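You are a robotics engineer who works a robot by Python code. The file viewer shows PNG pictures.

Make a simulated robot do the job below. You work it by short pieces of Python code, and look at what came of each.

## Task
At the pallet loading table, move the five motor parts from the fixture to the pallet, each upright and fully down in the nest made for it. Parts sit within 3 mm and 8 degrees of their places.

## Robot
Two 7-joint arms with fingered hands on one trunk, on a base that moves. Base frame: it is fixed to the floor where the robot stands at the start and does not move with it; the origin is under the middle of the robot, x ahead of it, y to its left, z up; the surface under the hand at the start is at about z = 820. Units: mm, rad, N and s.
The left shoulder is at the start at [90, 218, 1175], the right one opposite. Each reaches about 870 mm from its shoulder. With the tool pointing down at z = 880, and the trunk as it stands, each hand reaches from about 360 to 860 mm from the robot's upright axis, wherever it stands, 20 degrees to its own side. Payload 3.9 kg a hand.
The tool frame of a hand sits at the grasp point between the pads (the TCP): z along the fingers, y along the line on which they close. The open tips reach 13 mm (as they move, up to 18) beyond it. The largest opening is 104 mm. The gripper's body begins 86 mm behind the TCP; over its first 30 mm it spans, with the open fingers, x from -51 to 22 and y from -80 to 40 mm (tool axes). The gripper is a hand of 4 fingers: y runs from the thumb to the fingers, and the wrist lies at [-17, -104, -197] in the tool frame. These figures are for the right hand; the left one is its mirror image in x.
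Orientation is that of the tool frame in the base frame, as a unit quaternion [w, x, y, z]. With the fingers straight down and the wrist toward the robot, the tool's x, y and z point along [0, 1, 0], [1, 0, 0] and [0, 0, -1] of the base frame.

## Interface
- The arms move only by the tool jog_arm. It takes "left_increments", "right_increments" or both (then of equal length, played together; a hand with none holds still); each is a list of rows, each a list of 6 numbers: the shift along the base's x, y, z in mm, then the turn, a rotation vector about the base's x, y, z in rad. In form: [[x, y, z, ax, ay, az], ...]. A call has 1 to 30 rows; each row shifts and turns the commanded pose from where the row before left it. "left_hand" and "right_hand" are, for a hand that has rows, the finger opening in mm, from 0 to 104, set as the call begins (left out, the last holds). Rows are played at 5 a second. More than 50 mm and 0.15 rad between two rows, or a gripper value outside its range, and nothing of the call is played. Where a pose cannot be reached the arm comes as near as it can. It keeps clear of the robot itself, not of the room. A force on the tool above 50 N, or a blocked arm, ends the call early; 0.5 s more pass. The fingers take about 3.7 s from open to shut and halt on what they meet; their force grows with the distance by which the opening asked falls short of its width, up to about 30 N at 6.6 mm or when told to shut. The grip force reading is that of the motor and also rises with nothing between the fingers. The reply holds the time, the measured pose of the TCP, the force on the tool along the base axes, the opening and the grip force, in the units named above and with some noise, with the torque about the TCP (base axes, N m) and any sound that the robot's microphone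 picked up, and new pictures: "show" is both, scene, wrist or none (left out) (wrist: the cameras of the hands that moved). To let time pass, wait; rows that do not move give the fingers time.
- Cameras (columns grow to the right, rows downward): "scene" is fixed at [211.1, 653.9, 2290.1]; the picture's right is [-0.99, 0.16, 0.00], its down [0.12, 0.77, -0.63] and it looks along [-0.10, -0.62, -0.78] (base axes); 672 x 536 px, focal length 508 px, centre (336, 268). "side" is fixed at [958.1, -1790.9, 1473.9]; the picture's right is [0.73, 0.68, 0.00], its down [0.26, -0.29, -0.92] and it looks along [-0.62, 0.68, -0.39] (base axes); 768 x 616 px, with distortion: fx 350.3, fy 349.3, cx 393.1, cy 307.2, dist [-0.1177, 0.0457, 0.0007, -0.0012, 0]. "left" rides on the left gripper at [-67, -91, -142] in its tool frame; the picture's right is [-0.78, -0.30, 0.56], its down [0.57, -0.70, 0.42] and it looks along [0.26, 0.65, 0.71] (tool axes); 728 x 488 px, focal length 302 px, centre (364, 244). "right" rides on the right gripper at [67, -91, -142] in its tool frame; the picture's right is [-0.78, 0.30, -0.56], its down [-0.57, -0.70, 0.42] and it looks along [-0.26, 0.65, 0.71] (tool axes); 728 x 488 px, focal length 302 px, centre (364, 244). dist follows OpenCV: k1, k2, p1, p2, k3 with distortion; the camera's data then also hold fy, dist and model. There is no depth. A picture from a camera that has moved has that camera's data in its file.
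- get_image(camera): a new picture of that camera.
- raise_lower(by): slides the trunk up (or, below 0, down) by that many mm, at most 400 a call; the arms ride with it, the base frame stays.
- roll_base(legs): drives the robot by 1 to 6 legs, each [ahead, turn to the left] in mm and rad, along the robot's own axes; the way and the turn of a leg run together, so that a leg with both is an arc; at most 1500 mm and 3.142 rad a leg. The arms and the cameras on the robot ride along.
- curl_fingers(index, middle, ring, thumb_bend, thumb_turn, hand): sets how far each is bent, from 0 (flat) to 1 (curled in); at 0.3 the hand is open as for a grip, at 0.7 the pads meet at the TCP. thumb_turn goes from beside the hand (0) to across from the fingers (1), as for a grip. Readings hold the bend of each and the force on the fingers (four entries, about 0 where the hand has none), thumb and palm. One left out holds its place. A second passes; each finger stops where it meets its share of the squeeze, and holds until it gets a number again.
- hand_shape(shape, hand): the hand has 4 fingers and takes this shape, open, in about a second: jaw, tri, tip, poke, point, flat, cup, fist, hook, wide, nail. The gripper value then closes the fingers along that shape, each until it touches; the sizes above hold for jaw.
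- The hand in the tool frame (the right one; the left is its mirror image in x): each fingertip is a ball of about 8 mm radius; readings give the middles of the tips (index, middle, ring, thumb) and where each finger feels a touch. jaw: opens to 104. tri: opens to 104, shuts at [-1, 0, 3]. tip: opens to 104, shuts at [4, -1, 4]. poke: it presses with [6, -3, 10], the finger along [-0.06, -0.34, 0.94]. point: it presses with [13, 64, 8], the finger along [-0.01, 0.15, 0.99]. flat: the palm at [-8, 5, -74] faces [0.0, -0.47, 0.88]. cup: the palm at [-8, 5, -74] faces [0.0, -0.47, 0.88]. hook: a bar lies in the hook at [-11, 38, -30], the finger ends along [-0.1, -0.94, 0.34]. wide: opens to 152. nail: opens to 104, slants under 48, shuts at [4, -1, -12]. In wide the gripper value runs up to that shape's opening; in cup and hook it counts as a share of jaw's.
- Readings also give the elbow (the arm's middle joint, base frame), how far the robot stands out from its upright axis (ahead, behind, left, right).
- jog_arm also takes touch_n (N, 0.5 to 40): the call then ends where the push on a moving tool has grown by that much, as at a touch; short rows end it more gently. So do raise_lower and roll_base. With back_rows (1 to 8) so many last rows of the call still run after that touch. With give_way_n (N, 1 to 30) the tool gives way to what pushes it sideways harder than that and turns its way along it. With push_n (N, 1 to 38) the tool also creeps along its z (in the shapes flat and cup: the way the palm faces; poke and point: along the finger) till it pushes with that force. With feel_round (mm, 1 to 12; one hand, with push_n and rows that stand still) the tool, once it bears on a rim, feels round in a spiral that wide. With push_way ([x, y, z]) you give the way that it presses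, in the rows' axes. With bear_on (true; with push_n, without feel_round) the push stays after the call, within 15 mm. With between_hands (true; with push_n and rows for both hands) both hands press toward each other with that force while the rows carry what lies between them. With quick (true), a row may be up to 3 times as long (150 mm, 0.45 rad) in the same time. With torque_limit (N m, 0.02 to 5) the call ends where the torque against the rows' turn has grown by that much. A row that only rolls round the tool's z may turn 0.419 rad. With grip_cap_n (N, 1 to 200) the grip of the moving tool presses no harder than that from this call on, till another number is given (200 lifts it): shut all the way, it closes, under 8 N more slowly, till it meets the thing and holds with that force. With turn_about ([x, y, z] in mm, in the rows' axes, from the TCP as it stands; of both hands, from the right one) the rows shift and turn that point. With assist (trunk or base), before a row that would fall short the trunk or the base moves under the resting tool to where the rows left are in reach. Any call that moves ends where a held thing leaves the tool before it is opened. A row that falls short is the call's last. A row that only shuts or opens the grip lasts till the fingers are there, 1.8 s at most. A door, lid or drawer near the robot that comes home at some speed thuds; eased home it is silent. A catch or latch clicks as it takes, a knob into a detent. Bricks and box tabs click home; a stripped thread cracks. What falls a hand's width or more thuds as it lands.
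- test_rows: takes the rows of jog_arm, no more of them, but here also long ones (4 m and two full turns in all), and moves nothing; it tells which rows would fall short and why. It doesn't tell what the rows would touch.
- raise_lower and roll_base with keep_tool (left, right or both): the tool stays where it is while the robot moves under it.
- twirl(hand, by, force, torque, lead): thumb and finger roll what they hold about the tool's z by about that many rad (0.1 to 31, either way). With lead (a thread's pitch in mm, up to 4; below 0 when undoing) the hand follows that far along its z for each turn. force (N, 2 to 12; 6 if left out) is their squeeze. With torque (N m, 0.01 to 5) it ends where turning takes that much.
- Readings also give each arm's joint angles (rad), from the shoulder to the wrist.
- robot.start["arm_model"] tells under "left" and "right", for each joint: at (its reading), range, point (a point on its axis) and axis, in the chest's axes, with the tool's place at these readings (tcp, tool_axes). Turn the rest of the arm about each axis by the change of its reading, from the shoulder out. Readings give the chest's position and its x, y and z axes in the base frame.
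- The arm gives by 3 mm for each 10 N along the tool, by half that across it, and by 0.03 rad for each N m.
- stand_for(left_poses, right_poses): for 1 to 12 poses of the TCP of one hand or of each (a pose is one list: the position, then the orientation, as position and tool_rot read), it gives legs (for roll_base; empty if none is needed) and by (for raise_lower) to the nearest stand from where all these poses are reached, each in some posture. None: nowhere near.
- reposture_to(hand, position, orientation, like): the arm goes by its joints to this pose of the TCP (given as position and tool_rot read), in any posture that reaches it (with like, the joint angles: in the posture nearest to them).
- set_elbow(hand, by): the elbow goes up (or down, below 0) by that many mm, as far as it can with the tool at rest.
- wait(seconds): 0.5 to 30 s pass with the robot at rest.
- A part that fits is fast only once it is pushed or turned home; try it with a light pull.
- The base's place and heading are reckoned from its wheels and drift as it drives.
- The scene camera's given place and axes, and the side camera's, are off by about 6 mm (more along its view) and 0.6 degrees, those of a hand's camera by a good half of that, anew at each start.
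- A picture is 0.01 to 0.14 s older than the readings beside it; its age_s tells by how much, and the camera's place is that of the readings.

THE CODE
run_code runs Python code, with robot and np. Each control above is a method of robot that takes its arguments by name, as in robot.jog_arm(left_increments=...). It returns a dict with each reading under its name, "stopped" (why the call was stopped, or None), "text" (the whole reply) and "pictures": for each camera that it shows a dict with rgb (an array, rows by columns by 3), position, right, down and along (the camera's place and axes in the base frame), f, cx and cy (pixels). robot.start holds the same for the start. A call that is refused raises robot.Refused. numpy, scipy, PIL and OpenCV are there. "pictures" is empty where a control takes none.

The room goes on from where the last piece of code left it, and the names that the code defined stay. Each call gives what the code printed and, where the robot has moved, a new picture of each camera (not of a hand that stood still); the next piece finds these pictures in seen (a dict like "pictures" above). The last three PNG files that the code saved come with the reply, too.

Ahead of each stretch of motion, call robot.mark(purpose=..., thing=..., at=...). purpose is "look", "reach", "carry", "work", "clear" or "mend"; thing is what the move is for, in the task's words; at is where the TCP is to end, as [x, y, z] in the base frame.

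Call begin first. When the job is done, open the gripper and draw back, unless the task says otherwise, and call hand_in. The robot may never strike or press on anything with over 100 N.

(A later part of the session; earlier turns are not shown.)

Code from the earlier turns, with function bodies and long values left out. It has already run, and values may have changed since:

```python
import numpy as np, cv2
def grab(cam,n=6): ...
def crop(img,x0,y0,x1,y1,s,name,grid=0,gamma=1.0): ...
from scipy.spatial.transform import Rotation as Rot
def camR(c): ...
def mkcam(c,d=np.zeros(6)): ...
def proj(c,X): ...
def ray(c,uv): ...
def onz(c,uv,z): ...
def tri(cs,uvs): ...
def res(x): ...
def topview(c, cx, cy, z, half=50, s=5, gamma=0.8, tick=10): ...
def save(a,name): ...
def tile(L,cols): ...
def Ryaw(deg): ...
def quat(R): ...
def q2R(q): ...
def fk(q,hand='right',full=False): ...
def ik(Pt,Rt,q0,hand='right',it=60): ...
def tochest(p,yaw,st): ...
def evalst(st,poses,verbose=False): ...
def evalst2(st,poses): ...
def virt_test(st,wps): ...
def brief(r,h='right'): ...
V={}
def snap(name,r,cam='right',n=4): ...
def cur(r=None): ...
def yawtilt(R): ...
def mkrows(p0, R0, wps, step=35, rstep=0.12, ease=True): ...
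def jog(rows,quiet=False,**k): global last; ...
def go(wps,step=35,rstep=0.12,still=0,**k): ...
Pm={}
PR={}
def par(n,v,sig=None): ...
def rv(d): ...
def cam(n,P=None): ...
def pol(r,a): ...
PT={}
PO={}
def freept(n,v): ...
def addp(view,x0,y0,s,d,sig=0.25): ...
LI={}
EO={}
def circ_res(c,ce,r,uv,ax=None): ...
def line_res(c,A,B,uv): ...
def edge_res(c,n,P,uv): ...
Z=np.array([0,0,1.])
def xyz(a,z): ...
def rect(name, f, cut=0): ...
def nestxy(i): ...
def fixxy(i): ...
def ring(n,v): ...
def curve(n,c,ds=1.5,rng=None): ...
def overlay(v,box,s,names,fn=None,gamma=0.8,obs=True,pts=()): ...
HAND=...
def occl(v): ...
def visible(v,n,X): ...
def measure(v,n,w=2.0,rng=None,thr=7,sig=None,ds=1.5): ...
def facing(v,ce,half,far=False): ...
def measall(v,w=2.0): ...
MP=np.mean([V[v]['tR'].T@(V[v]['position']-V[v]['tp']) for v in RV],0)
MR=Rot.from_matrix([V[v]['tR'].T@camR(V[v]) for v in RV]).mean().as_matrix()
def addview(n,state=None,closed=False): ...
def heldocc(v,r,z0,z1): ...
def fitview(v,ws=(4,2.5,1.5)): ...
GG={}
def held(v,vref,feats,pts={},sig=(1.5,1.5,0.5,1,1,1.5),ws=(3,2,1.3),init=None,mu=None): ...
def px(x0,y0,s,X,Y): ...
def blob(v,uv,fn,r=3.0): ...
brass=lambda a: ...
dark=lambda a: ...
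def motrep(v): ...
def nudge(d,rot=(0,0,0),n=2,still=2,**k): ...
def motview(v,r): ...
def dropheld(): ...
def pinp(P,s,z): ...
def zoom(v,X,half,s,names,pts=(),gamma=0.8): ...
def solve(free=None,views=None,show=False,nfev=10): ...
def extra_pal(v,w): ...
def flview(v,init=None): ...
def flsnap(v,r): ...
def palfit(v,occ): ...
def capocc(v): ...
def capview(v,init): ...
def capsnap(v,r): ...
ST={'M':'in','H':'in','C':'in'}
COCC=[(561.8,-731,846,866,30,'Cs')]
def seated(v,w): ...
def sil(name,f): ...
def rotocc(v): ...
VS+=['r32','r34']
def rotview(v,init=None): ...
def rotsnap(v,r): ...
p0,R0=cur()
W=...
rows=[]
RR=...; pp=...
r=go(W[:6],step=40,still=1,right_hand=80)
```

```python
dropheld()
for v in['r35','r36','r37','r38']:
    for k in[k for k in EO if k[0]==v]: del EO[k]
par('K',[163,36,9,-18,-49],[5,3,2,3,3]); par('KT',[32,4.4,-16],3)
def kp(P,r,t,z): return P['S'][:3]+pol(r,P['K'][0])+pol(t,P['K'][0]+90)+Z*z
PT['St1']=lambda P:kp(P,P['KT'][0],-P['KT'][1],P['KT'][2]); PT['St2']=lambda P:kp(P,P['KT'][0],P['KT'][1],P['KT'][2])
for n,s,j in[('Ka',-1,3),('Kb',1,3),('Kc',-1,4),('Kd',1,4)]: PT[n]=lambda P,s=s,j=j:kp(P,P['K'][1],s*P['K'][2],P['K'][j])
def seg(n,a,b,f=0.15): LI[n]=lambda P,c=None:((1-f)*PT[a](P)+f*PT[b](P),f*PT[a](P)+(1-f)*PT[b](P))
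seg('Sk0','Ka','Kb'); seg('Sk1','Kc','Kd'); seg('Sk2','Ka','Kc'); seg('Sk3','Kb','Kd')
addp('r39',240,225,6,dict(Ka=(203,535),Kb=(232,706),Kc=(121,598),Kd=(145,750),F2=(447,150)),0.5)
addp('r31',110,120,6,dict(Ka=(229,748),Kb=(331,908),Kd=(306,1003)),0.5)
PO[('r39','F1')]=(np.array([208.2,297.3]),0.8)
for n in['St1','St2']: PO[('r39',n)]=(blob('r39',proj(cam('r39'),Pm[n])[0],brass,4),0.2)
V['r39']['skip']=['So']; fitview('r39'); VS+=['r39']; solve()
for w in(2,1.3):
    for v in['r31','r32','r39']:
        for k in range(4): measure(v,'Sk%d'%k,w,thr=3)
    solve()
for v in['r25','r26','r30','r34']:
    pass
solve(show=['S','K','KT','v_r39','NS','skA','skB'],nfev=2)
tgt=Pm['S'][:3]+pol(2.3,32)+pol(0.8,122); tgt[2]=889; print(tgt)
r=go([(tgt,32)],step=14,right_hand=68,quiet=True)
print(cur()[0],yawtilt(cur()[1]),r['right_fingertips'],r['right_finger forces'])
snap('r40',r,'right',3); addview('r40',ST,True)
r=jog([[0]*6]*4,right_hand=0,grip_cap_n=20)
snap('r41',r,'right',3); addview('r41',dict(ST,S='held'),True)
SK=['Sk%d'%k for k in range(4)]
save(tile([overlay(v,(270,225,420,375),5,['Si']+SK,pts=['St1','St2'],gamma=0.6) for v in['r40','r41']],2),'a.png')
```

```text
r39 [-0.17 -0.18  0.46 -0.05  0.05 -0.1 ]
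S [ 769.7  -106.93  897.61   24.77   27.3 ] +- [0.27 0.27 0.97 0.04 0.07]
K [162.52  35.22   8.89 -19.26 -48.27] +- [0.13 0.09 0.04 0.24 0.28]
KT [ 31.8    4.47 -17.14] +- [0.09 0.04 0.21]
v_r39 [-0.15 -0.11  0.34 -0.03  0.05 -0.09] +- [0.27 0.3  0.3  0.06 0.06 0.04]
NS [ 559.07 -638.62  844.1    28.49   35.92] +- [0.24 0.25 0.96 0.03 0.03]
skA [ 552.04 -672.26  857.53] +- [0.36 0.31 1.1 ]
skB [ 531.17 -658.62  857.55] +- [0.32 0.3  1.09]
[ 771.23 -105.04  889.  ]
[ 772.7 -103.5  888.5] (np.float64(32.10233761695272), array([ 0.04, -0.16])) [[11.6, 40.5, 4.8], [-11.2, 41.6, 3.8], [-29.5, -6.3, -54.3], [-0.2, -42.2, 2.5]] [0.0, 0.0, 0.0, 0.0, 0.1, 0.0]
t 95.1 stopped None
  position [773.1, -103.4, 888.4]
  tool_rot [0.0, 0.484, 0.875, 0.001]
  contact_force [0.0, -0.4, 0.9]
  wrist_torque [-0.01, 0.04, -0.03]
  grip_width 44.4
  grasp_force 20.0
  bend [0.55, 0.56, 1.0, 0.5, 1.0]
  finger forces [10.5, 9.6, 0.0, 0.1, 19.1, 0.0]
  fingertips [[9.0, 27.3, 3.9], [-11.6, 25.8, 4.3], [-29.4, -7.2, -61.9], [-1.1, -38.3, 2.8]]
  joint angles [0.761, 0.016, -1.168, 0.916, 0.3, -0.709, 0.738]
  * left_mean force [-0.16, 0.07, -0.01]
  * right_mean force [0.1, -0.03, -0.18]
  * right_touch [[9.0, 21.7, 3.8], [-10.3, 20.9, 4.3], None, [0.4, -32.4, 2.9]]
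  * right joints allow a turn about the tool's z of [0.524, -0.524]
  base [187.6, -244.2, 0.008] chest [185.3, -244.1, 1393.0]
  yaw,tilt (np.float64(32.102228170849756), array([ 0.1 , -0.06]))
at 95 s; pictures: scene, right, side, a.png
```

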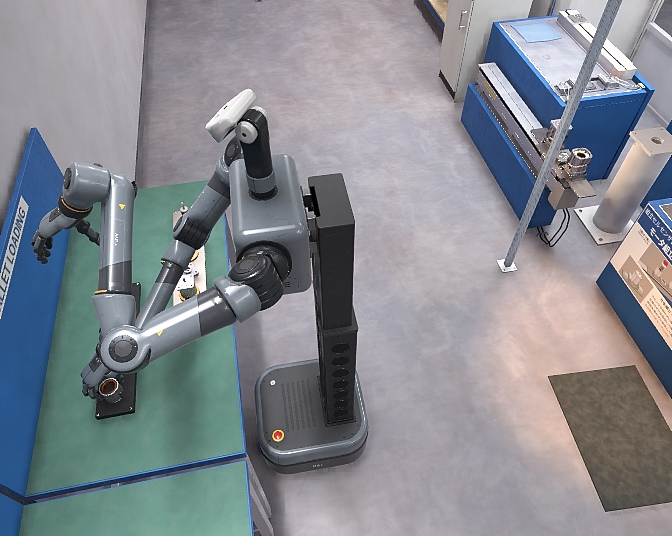

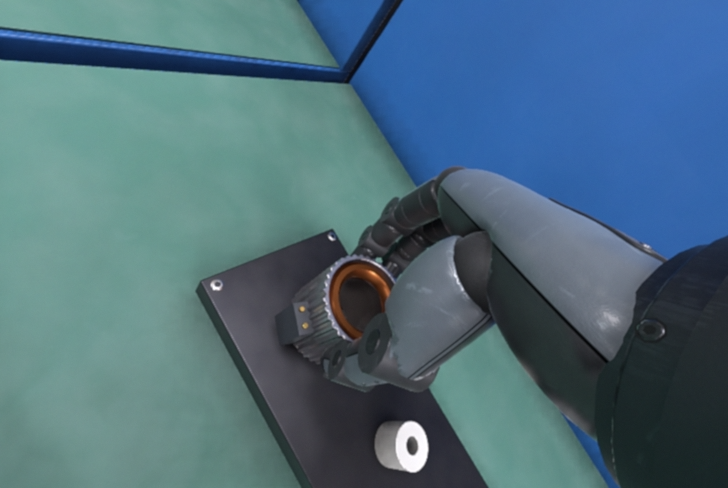

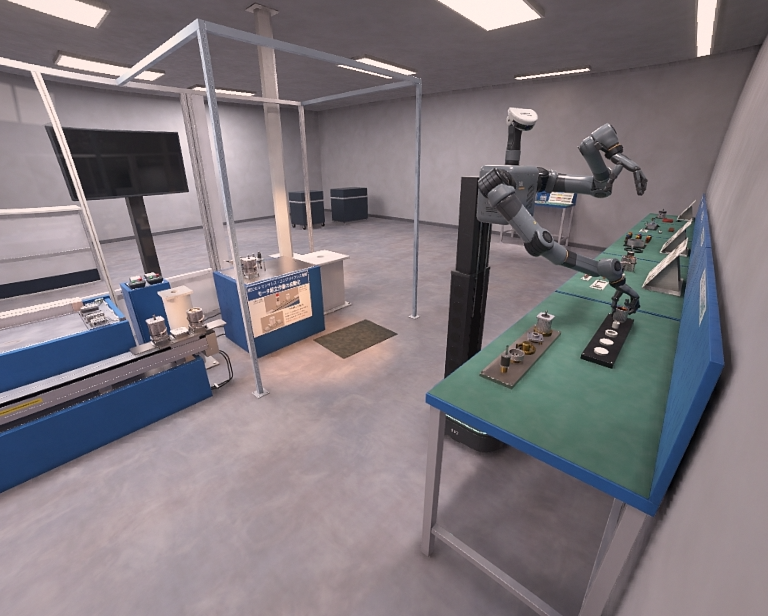

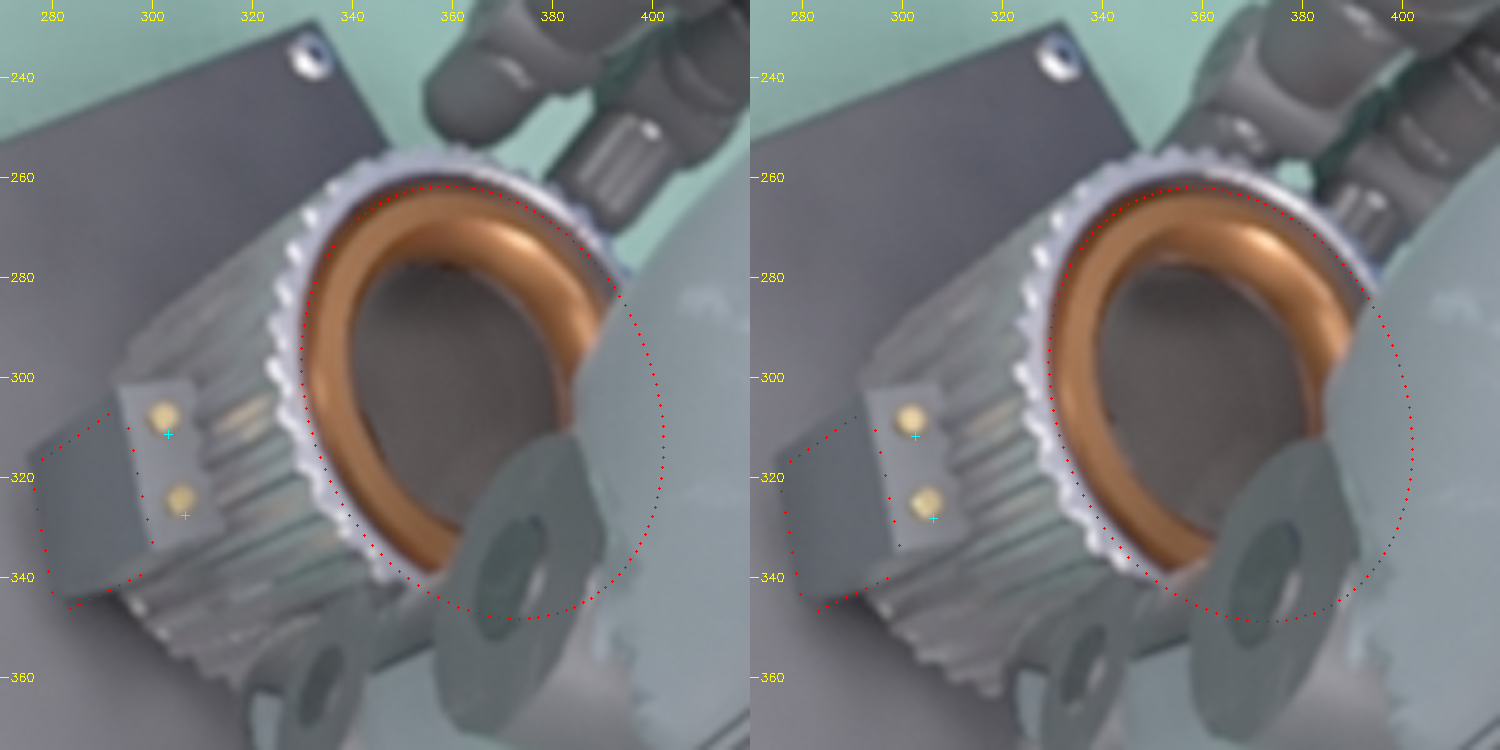

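```python
addp('r40',270,225,5,dict(F2=(311,57)))
PO[('r40','F1')]=(np.array([216.6,285.0]),0.9)
for n,uv in dict(St1=px(270,225,5,164,417),St2=px(270,225,5,180,500)).items(): PO[('r40',n)]=(blob('r40',uv,brass,4.5),0.2)
V['r40']['skip']=['So']; PR['v_r40'][1][:3]=1.0; solve(['v_r40'],['r40']); fitview('r40'); VS+=['r40']
for w in(2,1.3):
    for k in range(4): measure('r40','Sk%d'%k,w,thr=3)
    solve()
solve(show=['S','K','KT','v_r40'],nfev=2)
c=cam('r40'); d0=Pm['v_r40']; off=V['r40']['tR'].T@(Pm['S'][:3]-(V['r40']['tp']+V['r40']['R0']@d0[:3])); print('in hand',off)
ka=(Pm['skA']+Pm['skB'])/2-Pm['NS'][:3]; KA=np.degrees(np.arctan2(ka[1],ka[0]))%360; ya=32.1+KA-Pm['K'][0]
tg=Pm['NS'][:3]-Ryaw(ya)@[off[0],off[1]-0.3,0]; tg[2]=916; print(KA,ya,tg)
robot.mark(purpose='carry',thing='stator',at=[float(tg[0]),float(tg[1]),875])
p,R0=cur()
rows=[[0,0,d,0,0,0] for d in(4,9,13)]
rows+=mkrows(p+[0,0,26],R0,[((p[0]-4,p[1]-25,927),Ryaw(34)),((730,-420,930),Ryaw(72)),((665,-610,930),Ryaw(98)),((610,-633,926),Ryaw(104)),(tg,Ryaw(ya))],step=33)+[[0]*6]*2
print(len(rows)); r=jog(rows)
snap('r42',r,'right',4); addview('r42',dict(ST,S='held'),True)
overlay('r42',(240,225,420,405),6,['NSo','NSi','NSob'],'a.png',pts=['skA','skB']);
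```

```text
r40 [ 0.16  1.95  0.67  0.02  0.06 -0.05]
S [ 769.69 -106.88  897.64   24.77   27.31] +- [0.27 0.27 0.97 0.04 0.07]
K [162.39  35.19   8.94 -19.46 -48.44] +- [0.1  0.09 0.03 0.2  0.23]
KT [ 31.77   4.48 -17.3 ] +- [0.09 0.04 0.19]
v_r40 [ 0.16  1.99  0.91  0.06  0.04 -0.05] +- [0.26 0.3  0.32 0.06 0.06 0.04]
in hand [  0.23  -3.56 -10.56]
236.93016342291975 106.6424432052047 [ 558.17 -634.87  916.  ]
26
t 100.5 stopped None
  position [559.5, -638.4, 915.9]
  tool_rot [0.001, -0.147, 0.989, 0.001]
  contact_force [-0.3, 0.5, -3.4]
  wrist_torque [0.02, 0.02, 0.03]
  grip_width 43.3
  grasp_force 19.8
  bend [0.55, 0.56, 1.0, 0.52, 1.0]
  finger forces [10.5, 9.5, 0.0, 0.1, 19.7, 0.0]
  fingertips [[9.0, 27.3, 3.9], [-11.6, 25.8, 4.3], [-30.3, -5.1, -64.4], [0.0, -37.0, 3.2]]
  joint angles [0.337, 1.4, -0.904, 1.623, 2.1, -1.117, -1.923]
  * left_mean force [0.05, 0.01, 0.39]
  * right_mean force [-0.11, 0.22, -4.84]
  * right_touch [[9.0, 23.0, 4.1], [-9.5, 21.2, 3.7], None, [-0.4, -32.1, 3.4]]
  * right joints allow a turn about the tool's z of [1.047, -2.094]
  base [187.6, -244.1, 0.008] chest [183.3, -246.5, 1393.4]
  yaw,tilt (np.float64(106.90863311043096), array([ 0.13, -0.1 ]))
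at 101 s; pictures: scene, right, side, a.png
```

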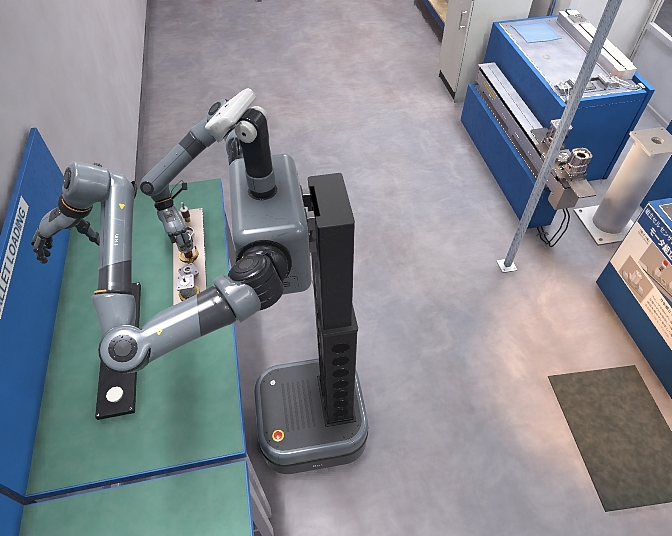

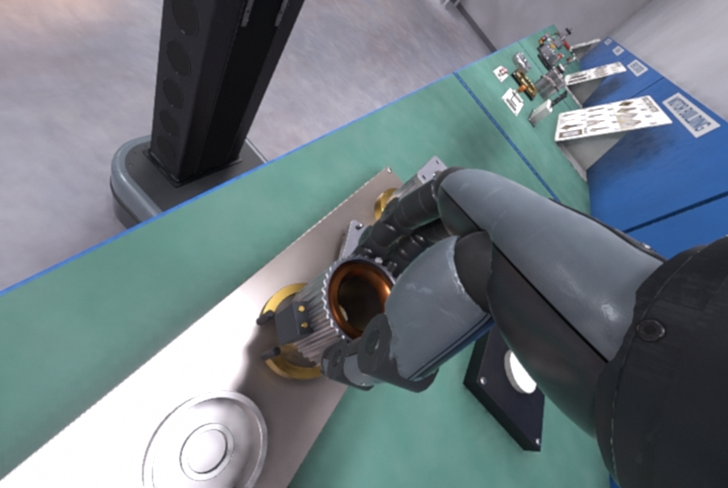

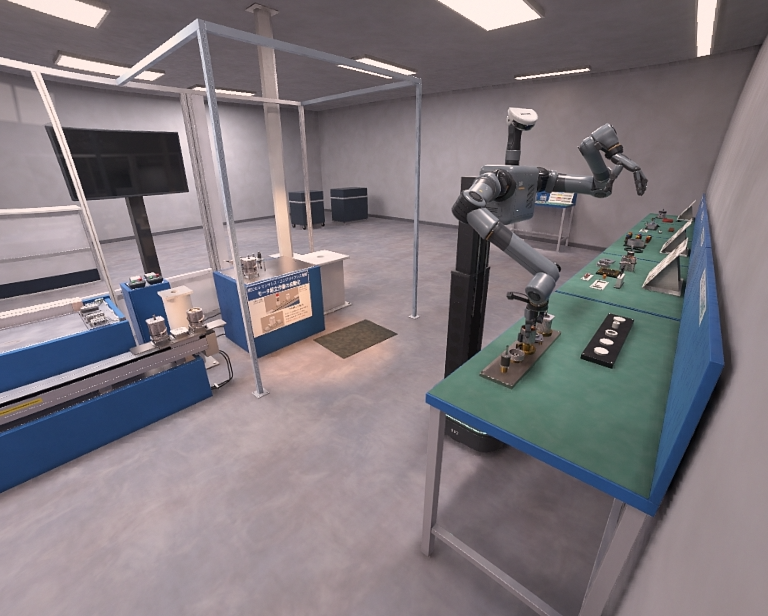

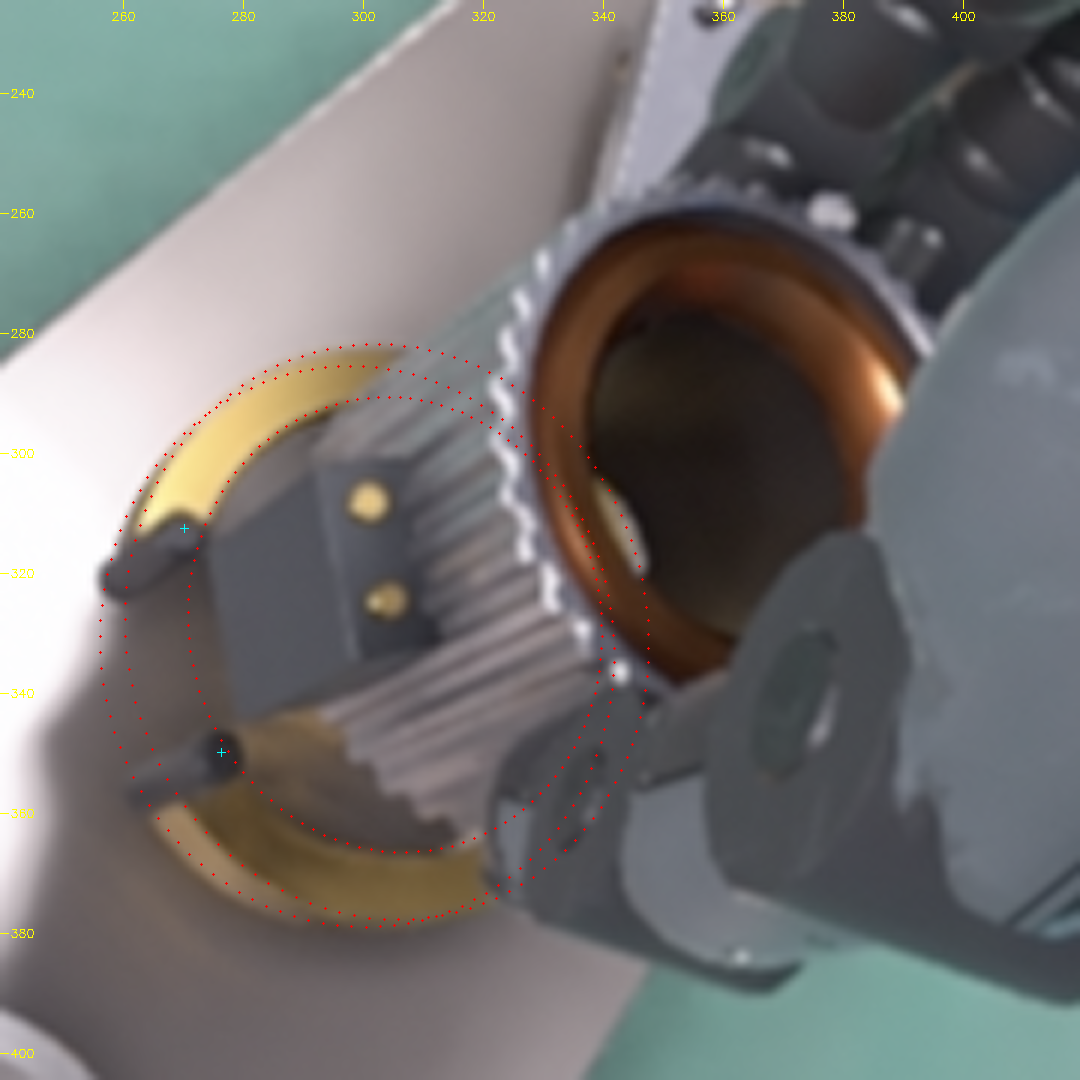

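```python
def stocc(v):
    q=V[v]['tp']+V[v]['tR']@[0.2,-3.8,0]; k=q+pol(31,yawtilt(V[v]['tR'])[0]+130.3)
    return COCC+[(q[0],q[1],q[2]-40,q[2]+11,30,'g'),(k[0],k[1],k[2]-39,k[2]-8,10,'g')]
addp('r42',240,225,6,dict(skB=(183,533),skA=(220,757)),0.5)
palfit('r42',stocc('r42')); VS+=['r42']
solve(); palfit('r42',stocc('r42')); solve(show=['NS','Cs','NC','skA','skB','v_r42','Hs'])
SF={'Si':None,'Sk0':None,'Sk1':None,'Sk2':None,'Sk3':None}
def stview(v,init=None):
    pts={n:(blob(v,PO[('r40',n)][0]+[-1.3,0],brass,4.5),0.2) for n in['St1','St2']}
    nm=held(v,'r40',SF,pts,sig=(1.5,1.5,0.35,2,2,2),init=init,mu=[0,0,-0.3,0,0,0],ws=(2.5,1.5,1.2)); G=GG[v][0]
    b=G(Pm,Pm['S'][:3]-Z*49); k=G(Pm,kp(Pm,32,0,-48.4)); ke=k[:2]-(Pm['skA']+Pm['skB'])[:2]/2; be=b[:2]-Pm['NS'][:2]
    print('top',G(Pm,Pm['S'][:3]),'bottom',b,'err',be,'key err',ke,'turn err deg',np.degrees((ke-be)@pol(1,KA+90)[:2]/32))
    overlay(v,(250,240,400,390),7,nm+['NSo','NSi'],'a.png',pts=['skA','skB','g'+v+'St1','g'+v+'St2'])
stview('r42')
```

```text
r42 [ 0.21 -0.58 -0.16  0.02  0.04  0.05]
r42 [ 0.22 -0.51 -0.18  0.    0.04  0.05]
NS [ 559.11 -638.63  844.17   28.51   35.91] +- [0.21 0.22 0.96 0.03 0.03]
Cs [ 562.45 -731.32  865.07] +- [0.24 0.24 0.97]
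NC [ 562.22 -730.83  845.83   13.57   21.02] +- [0.24 0.25 0.96 0.06 0.05]
skA [ 552.05 -672.24  857.68] +- [0.29 0.27 1.05]
skB [ 531.21 -658.62  857.67] +- [0.27 0.26 1.05]
v_r42 [ 0.22 -0.51 -0.17  0.    0.04  0.05] +- [0.26 0.27 0.22 0.04 0.03 0.03]
Hs [ 555.06 -546.52  854.73   26.76] +- [0.2  0.2  0.96 0.07]
g_r42 [-0.24 -0.72 -0.03  0.18 -1.12 -0.59] +- [0.07 0.17 0.3  0.16 0.19 0.23] tilt(deg about x,y) [ 0.13 -1.2 ] turned 74.14
top [ 559.04 -642.33  927.25] bottom [ 560.07 -642.23  878.26] err [ 0.97 -3.59] key err [ 0.79 -3.49] turn err deg -0.3707680791048471
at 101 s; pictures: a.png
```

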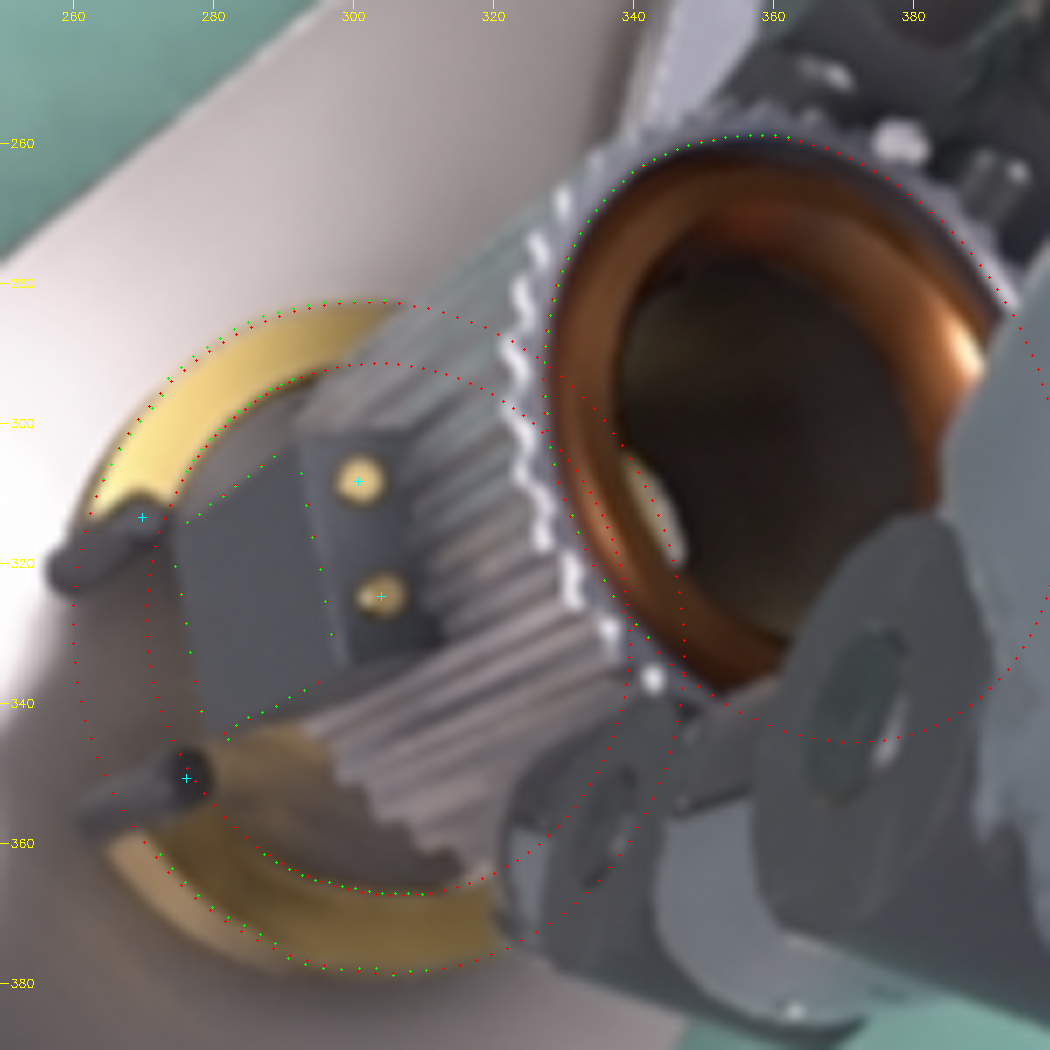

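```python
def stsnap(v,r):
    snap(v,r,'right',3); addview(v,dict(ST,S='held'),True); PR['v_'+v][1][:3]=0.8; palfit(v,stocc(v)); stview(v,Pm['g_r42'])
r=nudge([-0.2,3.4,-12],[-0.1,1.1,0.35]); stsnap('r43',r)
```

```text
t 101.5 stopped None
  position [559.1, -633.9, 903.7]
  tool_rot [-0.012, -0.15, 0.989, 0.0]
  contact_force [-0.1, -0.3, -5.3]
  wrist_torque [0.04, 0.0, -0.01]
  grip_width 43.3
  grasp_force 19.9
  bend [0.55, 0.56, 1.0, 0.52, 1.0]
  finger forces [10.6, 9.7, 0.0, 0.0, 19.8, 0.0]
  fingertips [[9.0, 27.3, 3.9], [-11.6, 25.8, 4.3], [-30.3, -5.1, -64.4], [0.0, -37.0, 3.2]]
  joint angles [0.351, 1.354, -0.922, 1.585, 2.068, -1.134, -1.908]
  * left_mean force [0.06, 0.04, 0.4]
  * right_mean force [0.07, 0.14, -4.7]
  * right_touch [[8.4, 23.2, 4.0], [-9.9, 20.9, 4.5], None, [0.1, -32.0, 3.3]]
  * right joints allow a turn about the tool's z of [1.047, -2.094]
  base [187.6, -244.1, 0.008] chest [184.4, -245.8, 1392.2]
  yaw,tilt (np.float64(107.24601289546109), array([-0.21,  1.36]))
r43 [-0.48 -0.31 -0.83 -0.08  0.03  0.14]
g_r43 [-0.35 -0.67  0.07  0.29 -0.98 -0.24] +- [0.09 0.17 0.3  0.18 0.24 0.26] tilt(deg about x,y) [-0.12  0.39] turned 74.7
top [ 558.74 -638.92  915.07] bottom [ 558.41 -639.02  866.07] err [-0.7  -0.39] key err [-0.6  -0.46] turn err deg 0.2048619572504227
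at 101 s; pictures: scene, right, side, a.png
```

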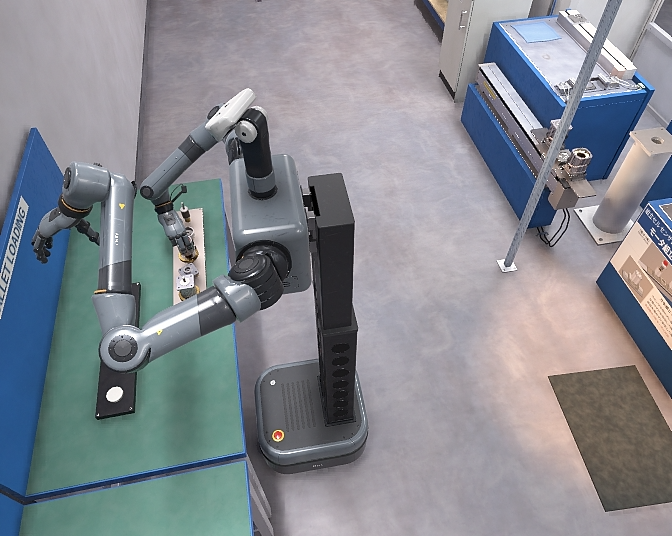

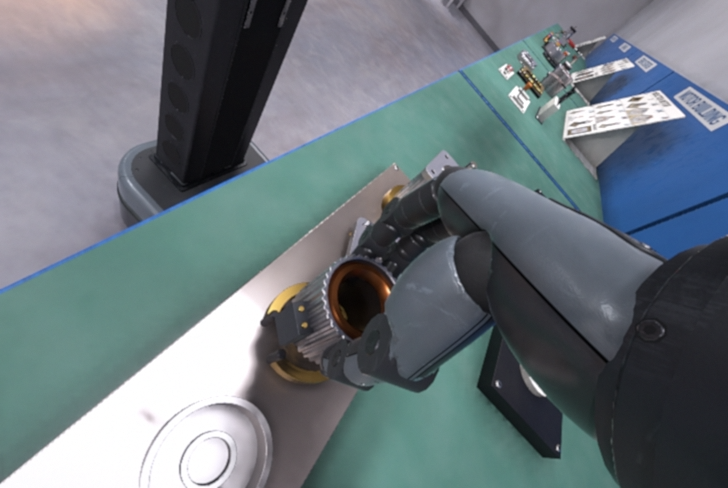

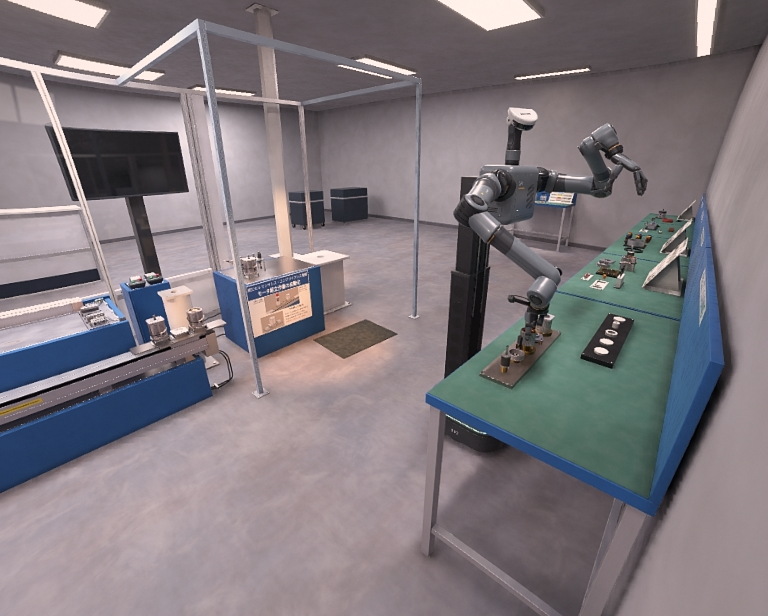

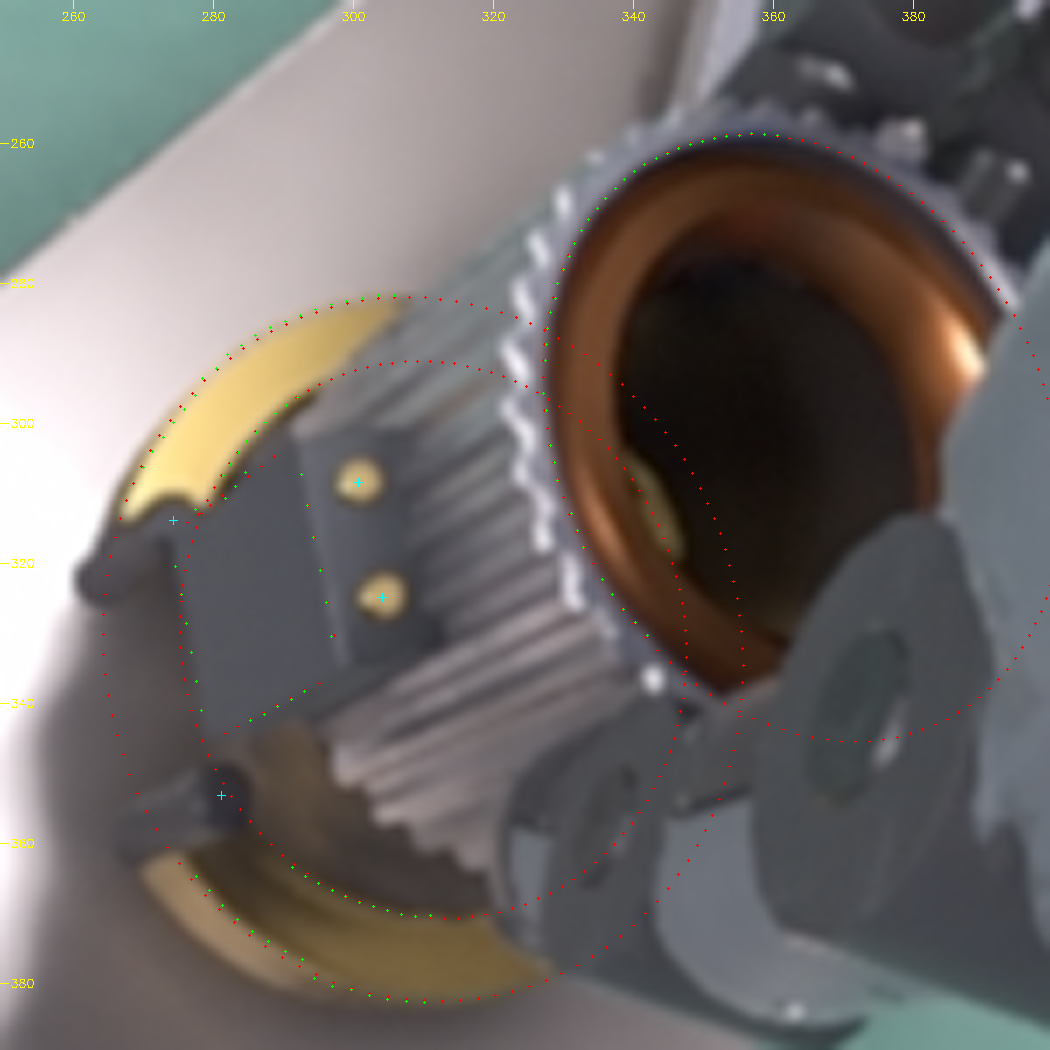

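```python
rows=[[0.6,0.5,-1.5,0,0,0]]+[[0,0,-2,0,0,0]]*4+[[0,0,-2.5,0,0,0]]*10
r=jog(rows,touch_n=6); stsnap('r44',r)
```

```text
t 105.1 stopped stopped in row 15 (right hand): the force on the tool changed by as much as was asked; the commanded pose now lies on the row's line, as far along as the tool got
  position [558.8, -633.5, 873.7]
  tool_rot [-0.012, -0.148, 0.989, 0.001]
  contact_force [0.3, 0.8, -2.9]
  wrist_torque [0.08, -0.04, 0.01]
  grip_width 43.3
  grasp_force 20.5
  bend [0.55, 0.56, 1.0, 0.51, 1.0]
  finger forces [10.1, 9.6, 0.0, 0.0, 19.1, 0.0]
  fingertips [[9.0, 27.3, 3.9], [-11.6, 25.8, 4.3], [-29.5, -4.2, -63.9], [-0.7, -38.1, 2.8]]
  joint angles [0.347, 1.267, -0.934, 1.489, 2.032, -1.131, -1.943]
  * right_touch [[9.3, 21.2, 4.2], [-10.2, 21.1, 4.2], None, [0.5, -31.6, 3.2]]
  * right joints allow a turn about the tool's z of [1.047, -2.094]
  * stopped in row 15 (right hand) the force on the tool changed by as much as was asked; the commanded pose now lies on the row's line, as far along as the tool got
  base [187.5, -244.1, 0.008] chest [184.3, -245.8, 1392.1]
  yaw,tilt (np.float64(107.0181556355246), array([-0.09,  1.38]))
r44 [ 0.3   0.24 -0.74  0.04  0.01 -0.  ]
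g_r44 [ 0.16 -1.08 -0.01  0.42 -1.31 -0.16] +- [0.08 0.17 0.3  0.17 0.21 0.24] tilt(deg about x,y) [0.11 0.06] turned 74.79
top [ 559.48 -638.94  885.01] bottom [ 559.44 -638.84  836.01] err [ 0.33 -0.21] key err [ 0.46 -0.31] turn err deg 0.29456304321574084
at 105 s; pictures: scene, right, side, a.png
```

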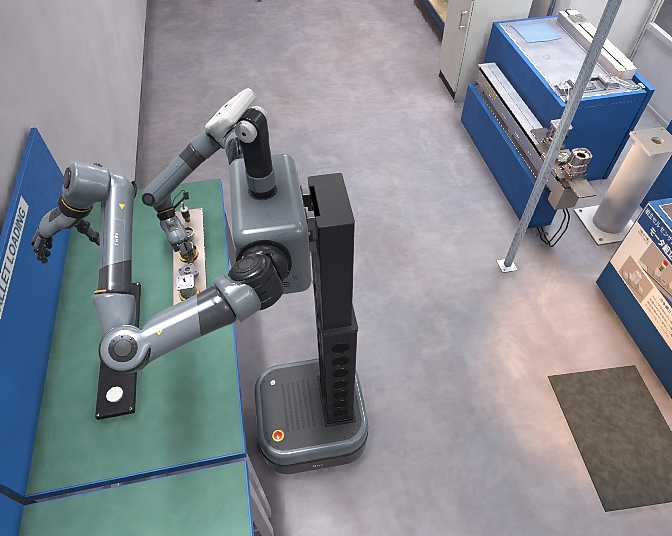

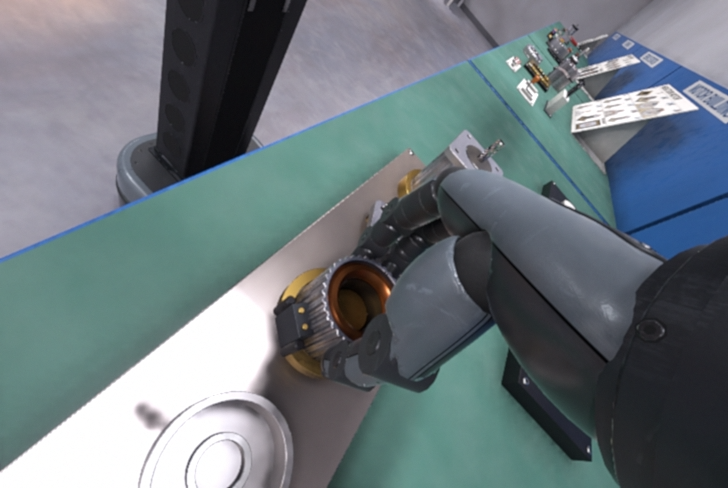

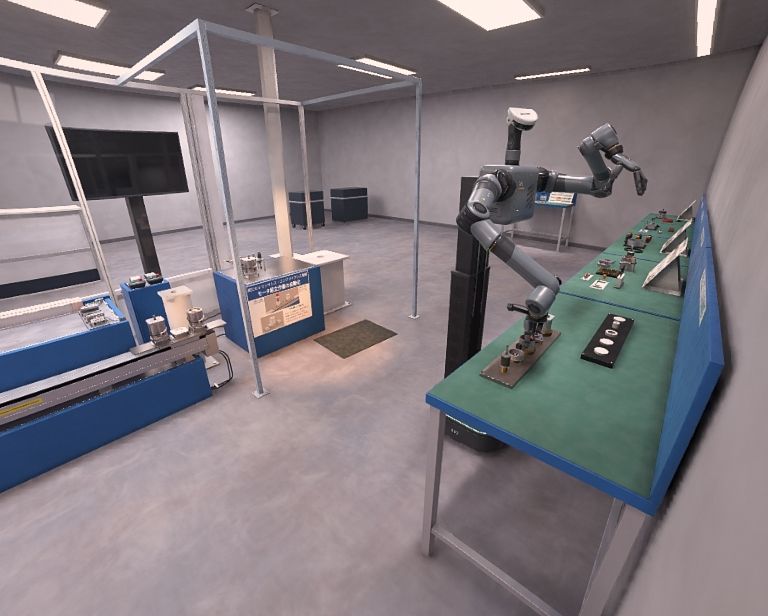

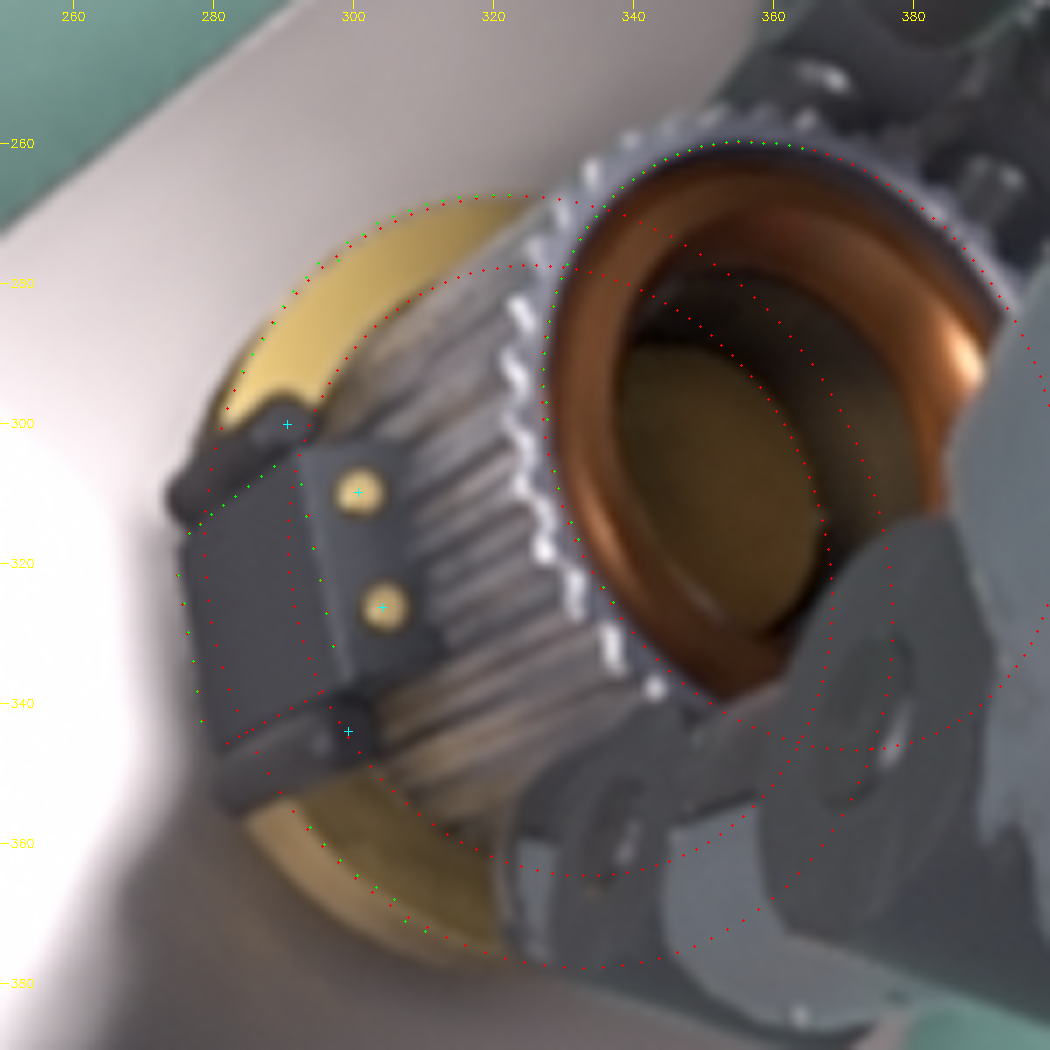

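```python
r=nudge([0,0,-2],n=1,still=1,quiet=True); print(cur()[0],r['right_contact_force'])
robot.mark(purpose='clear',thing='stator',at=[480,-660,1020])
r=jog([[0]*6],right_hand=68,quiet=True); print(r['right_grip_width'],r['right_finger forces'],cur()[0],r['right_fingertips'])
stsnap('r45',r)
p0,R0=cur()
tops=np.array([Pm['Ms'][:3],Pm['Hs'][:3],xyz(Pm['NS'],885),Pm['Cs'],xyz(Pm['NR'],898)])
for e,y in[((480,-660,1020),10),((480,-720,1020),10),((480,-720,1050),20),((470,-760,1030),10),((500,-760,1050),20),((470,-760,1030),30)]:
    c=dict(cam('r45')); c['p']=np.array(e)+Ryaw(y)@MP; c['R']=Ryaw(y)@MR; uv=proj(c,tops)
    rows=mkrows(p0,R0,[((p0[0],p0[1],925),R0),((p0[0]-15,p0[1]-10,965),Ryaw(95)),(e,Ryaw(y))],step=35)
    print(e,y,uv.round().tolist(),[int(cv2.pointPolygonTest(HAND['right'].astype(np.float32),(float(a),float(b)),True)) for a,b in uv],robot.test_rows(right_increments=rows)['text'].split('\nright fingertips')[0])
```

```text
[ 558.7 -633.4  873.3] [-1.5, -2.0, 1.4]
68.5 [0.0, 0.0, 0.0, 0.0, 0.0, 0.0] [ 559.1 -633.7  873.8] [[11.2, 41.9, 3.5], [-10.9, 41.4, 4.1], [-30.1, -6.4, -54.0], [0.6, -43.0, 3.8]]
r45 [ 0.43  0.12 -0.91  0.04 -0.02 -0.1 ]
g_r45 [-0.16 -1.17 -0.16  0.7  -1.36 -0.41] +- [0.08 0.17 0.31 0.18 0.22 0.25] tilt(deg about x,y) [ 0.24 -0.06] turned 74.56
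top [ 559.35 -639.28  885.18] bottom [ 559.4  -639.08  836.18] err [ 0.3  -0.44] key err [ 0.32 -0.47] turn err deg 0.06339309409567685
(480, -660, 1020) 10 [[168.0, 132.0], [233.0, 228.0], [310.0, 272.0], [362.0, 330.0], [436.0, 372.0]] [-202, -119, -50, 8, 11] every row is in reach
(480, -720, 1020) 10 [[113.0, 81.0], [190.0, 189.0], [267.0, 234.0], [325.0, 296.0], [400.0, 339.0]] [-273, -166, -85, -40, 46] every row is in reach
(480, -720, 1050) 20 [[169.0, 107.0], [216.0, 201.0], [276.0, 248.0], [320.0, 313.0], [385.0, 365.0]] [-212, -138, -76, -33, 41] every row is in reach
(470, -760, 1030) 10 [[88.0, 54.0], [166.0, 163.0], [242.0, 207.0], [300.0, 270.0], [373.0, 311.0]] [-309, -193, -112, -57, 9] every row is in reach
(500, -760, 1050) 20 [[124.0, 78.0], [179.0, 180.0], [239.0, 228.0], [288.0, 297.0], [354.0, 351.0]] [-265, -178, -113, -63, 15] every row is in reach
(470, -760, 1030) 30 [[212.0, 72.0], [240.0, 165.0], [288.0, 214.0], [323.0, 286.0], [381.0, 347.0]] [-199, -122, -65, -45, 33] every row is in reach
at 108 s; pictures: scene, right, side, a.png
```

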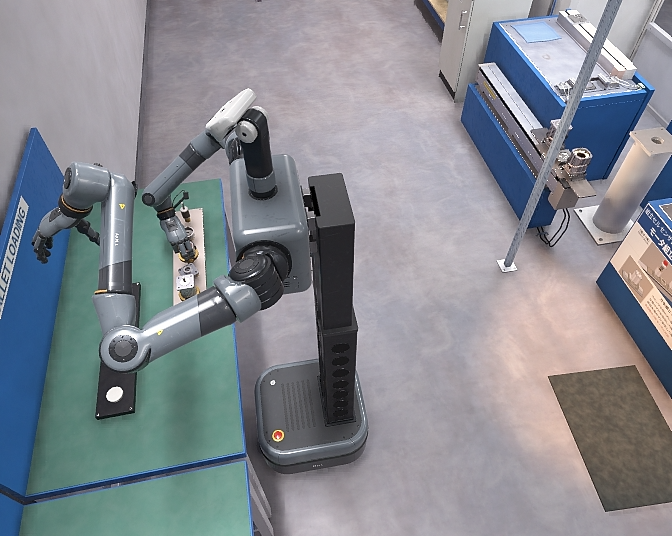

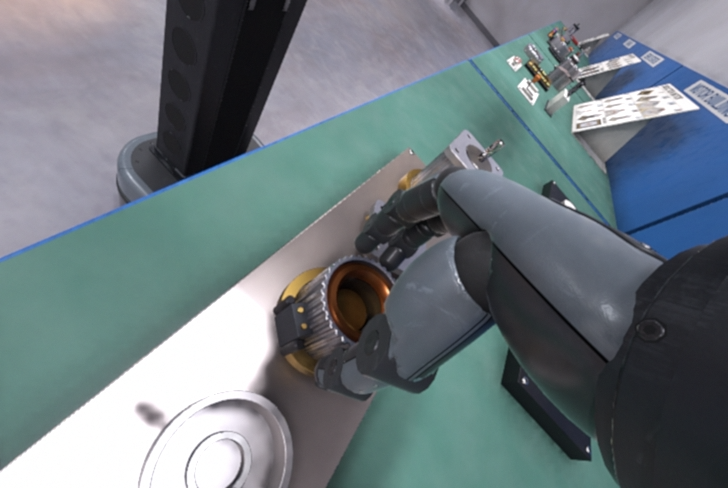

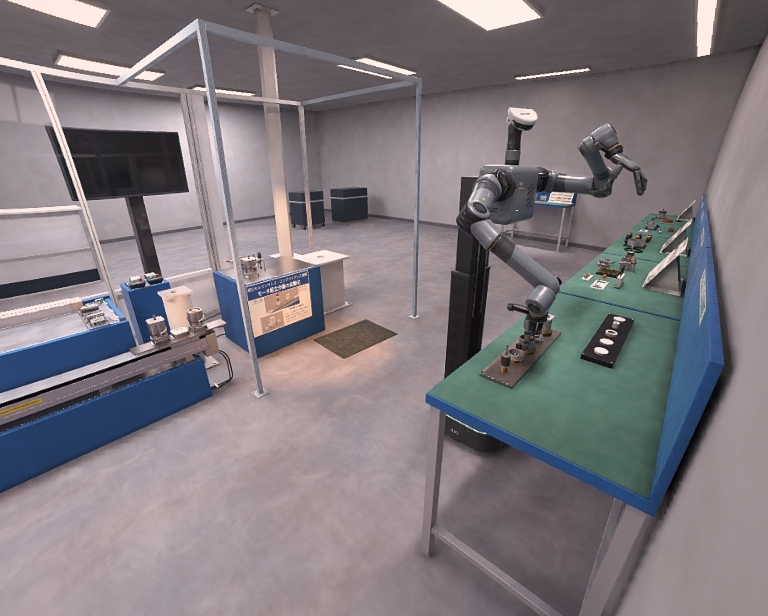

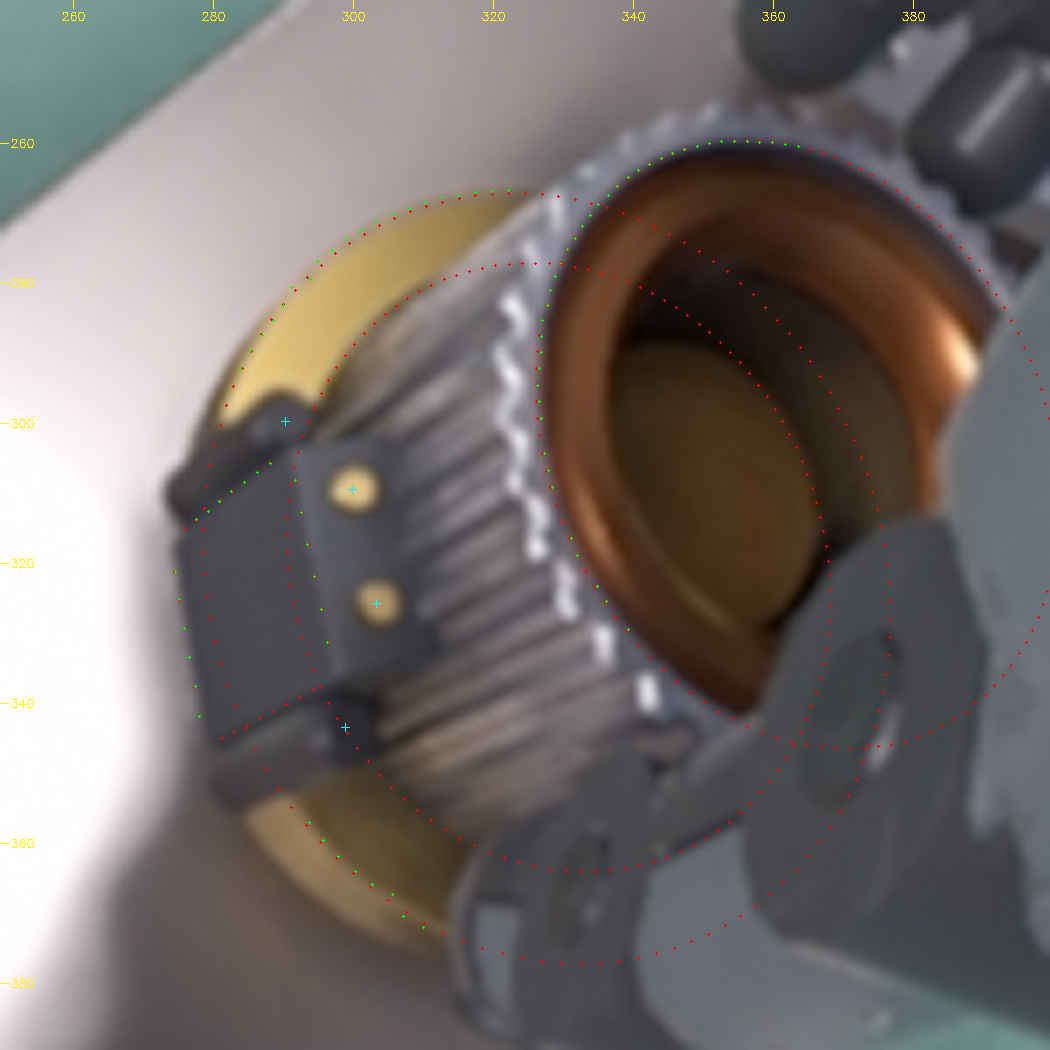

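```python
e=(470,-815,1030)
robot.mark(purpose='clear',thing='pallet',at=list(e))
rows=mkrows(p0,R0,[((p0[0],p0[1],925),R0),((p0[0]-12,p0[1]-12,972),Ryaw(97)),(e,Ryaw(18))],step=35)
t_=robot.test_rows(right_increments=rows)['text']; print(t_.split('\n')[0])
if t_.startswith('every'):
    r=jog(rows[:2],quiet=True); r=jog(rows[2:]+[[0]*6],right_hand=104)
    snap('r46',r,'right',5); addview('r46',dict(ST,S='in'))
    crop(V['r46']['rgb'],40,0,400,340,4,'a.png',20,0.85)
    snap('sd46',r,'side',3); crop(V['sd46']['rgb'],470,295,650,395,7,'b.png',10,0.8)
```

```text
every row is in reach
t 113.4 stopped None
  position [468.3, -815.2, 1026.9]
  tool_rot [0.001, 0.585, 0.811, 0.0]
  contact_force [0.3, -0.2, 0.0]
  wrist_torque [-0.05, 0.0, 0.0]
  grip_width 96.1
  grasp_force 0.0
  bend [0.32, 0.3, 0.95, 0.35, 0.98]
  finger forces [0.0, 0.1, 0.0, 0.0, 0.0, 0.0]
  fingertips [[12.2, 54.8, 4.1], [-10.4, 59.3, 3.9], [-30.1, -6.4, -54.0], [0.1, -60.2, 0.9]]
  joint angles [-0.714, 0.7, 0.702, 1.951, 1.424, -1.185, -0.791]
  * right joints allow a turn about the tool's z of [4.712, -2.793]
  base [187.6, -244.1, 0.008] chest [182.6, -245.7, 1392.0]
  yaw,tilt (np.float64(18.39184255430304), array([-0.07, -0.09]))
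at 116 s; pictures: scene, right, side, a.png, b.png
```

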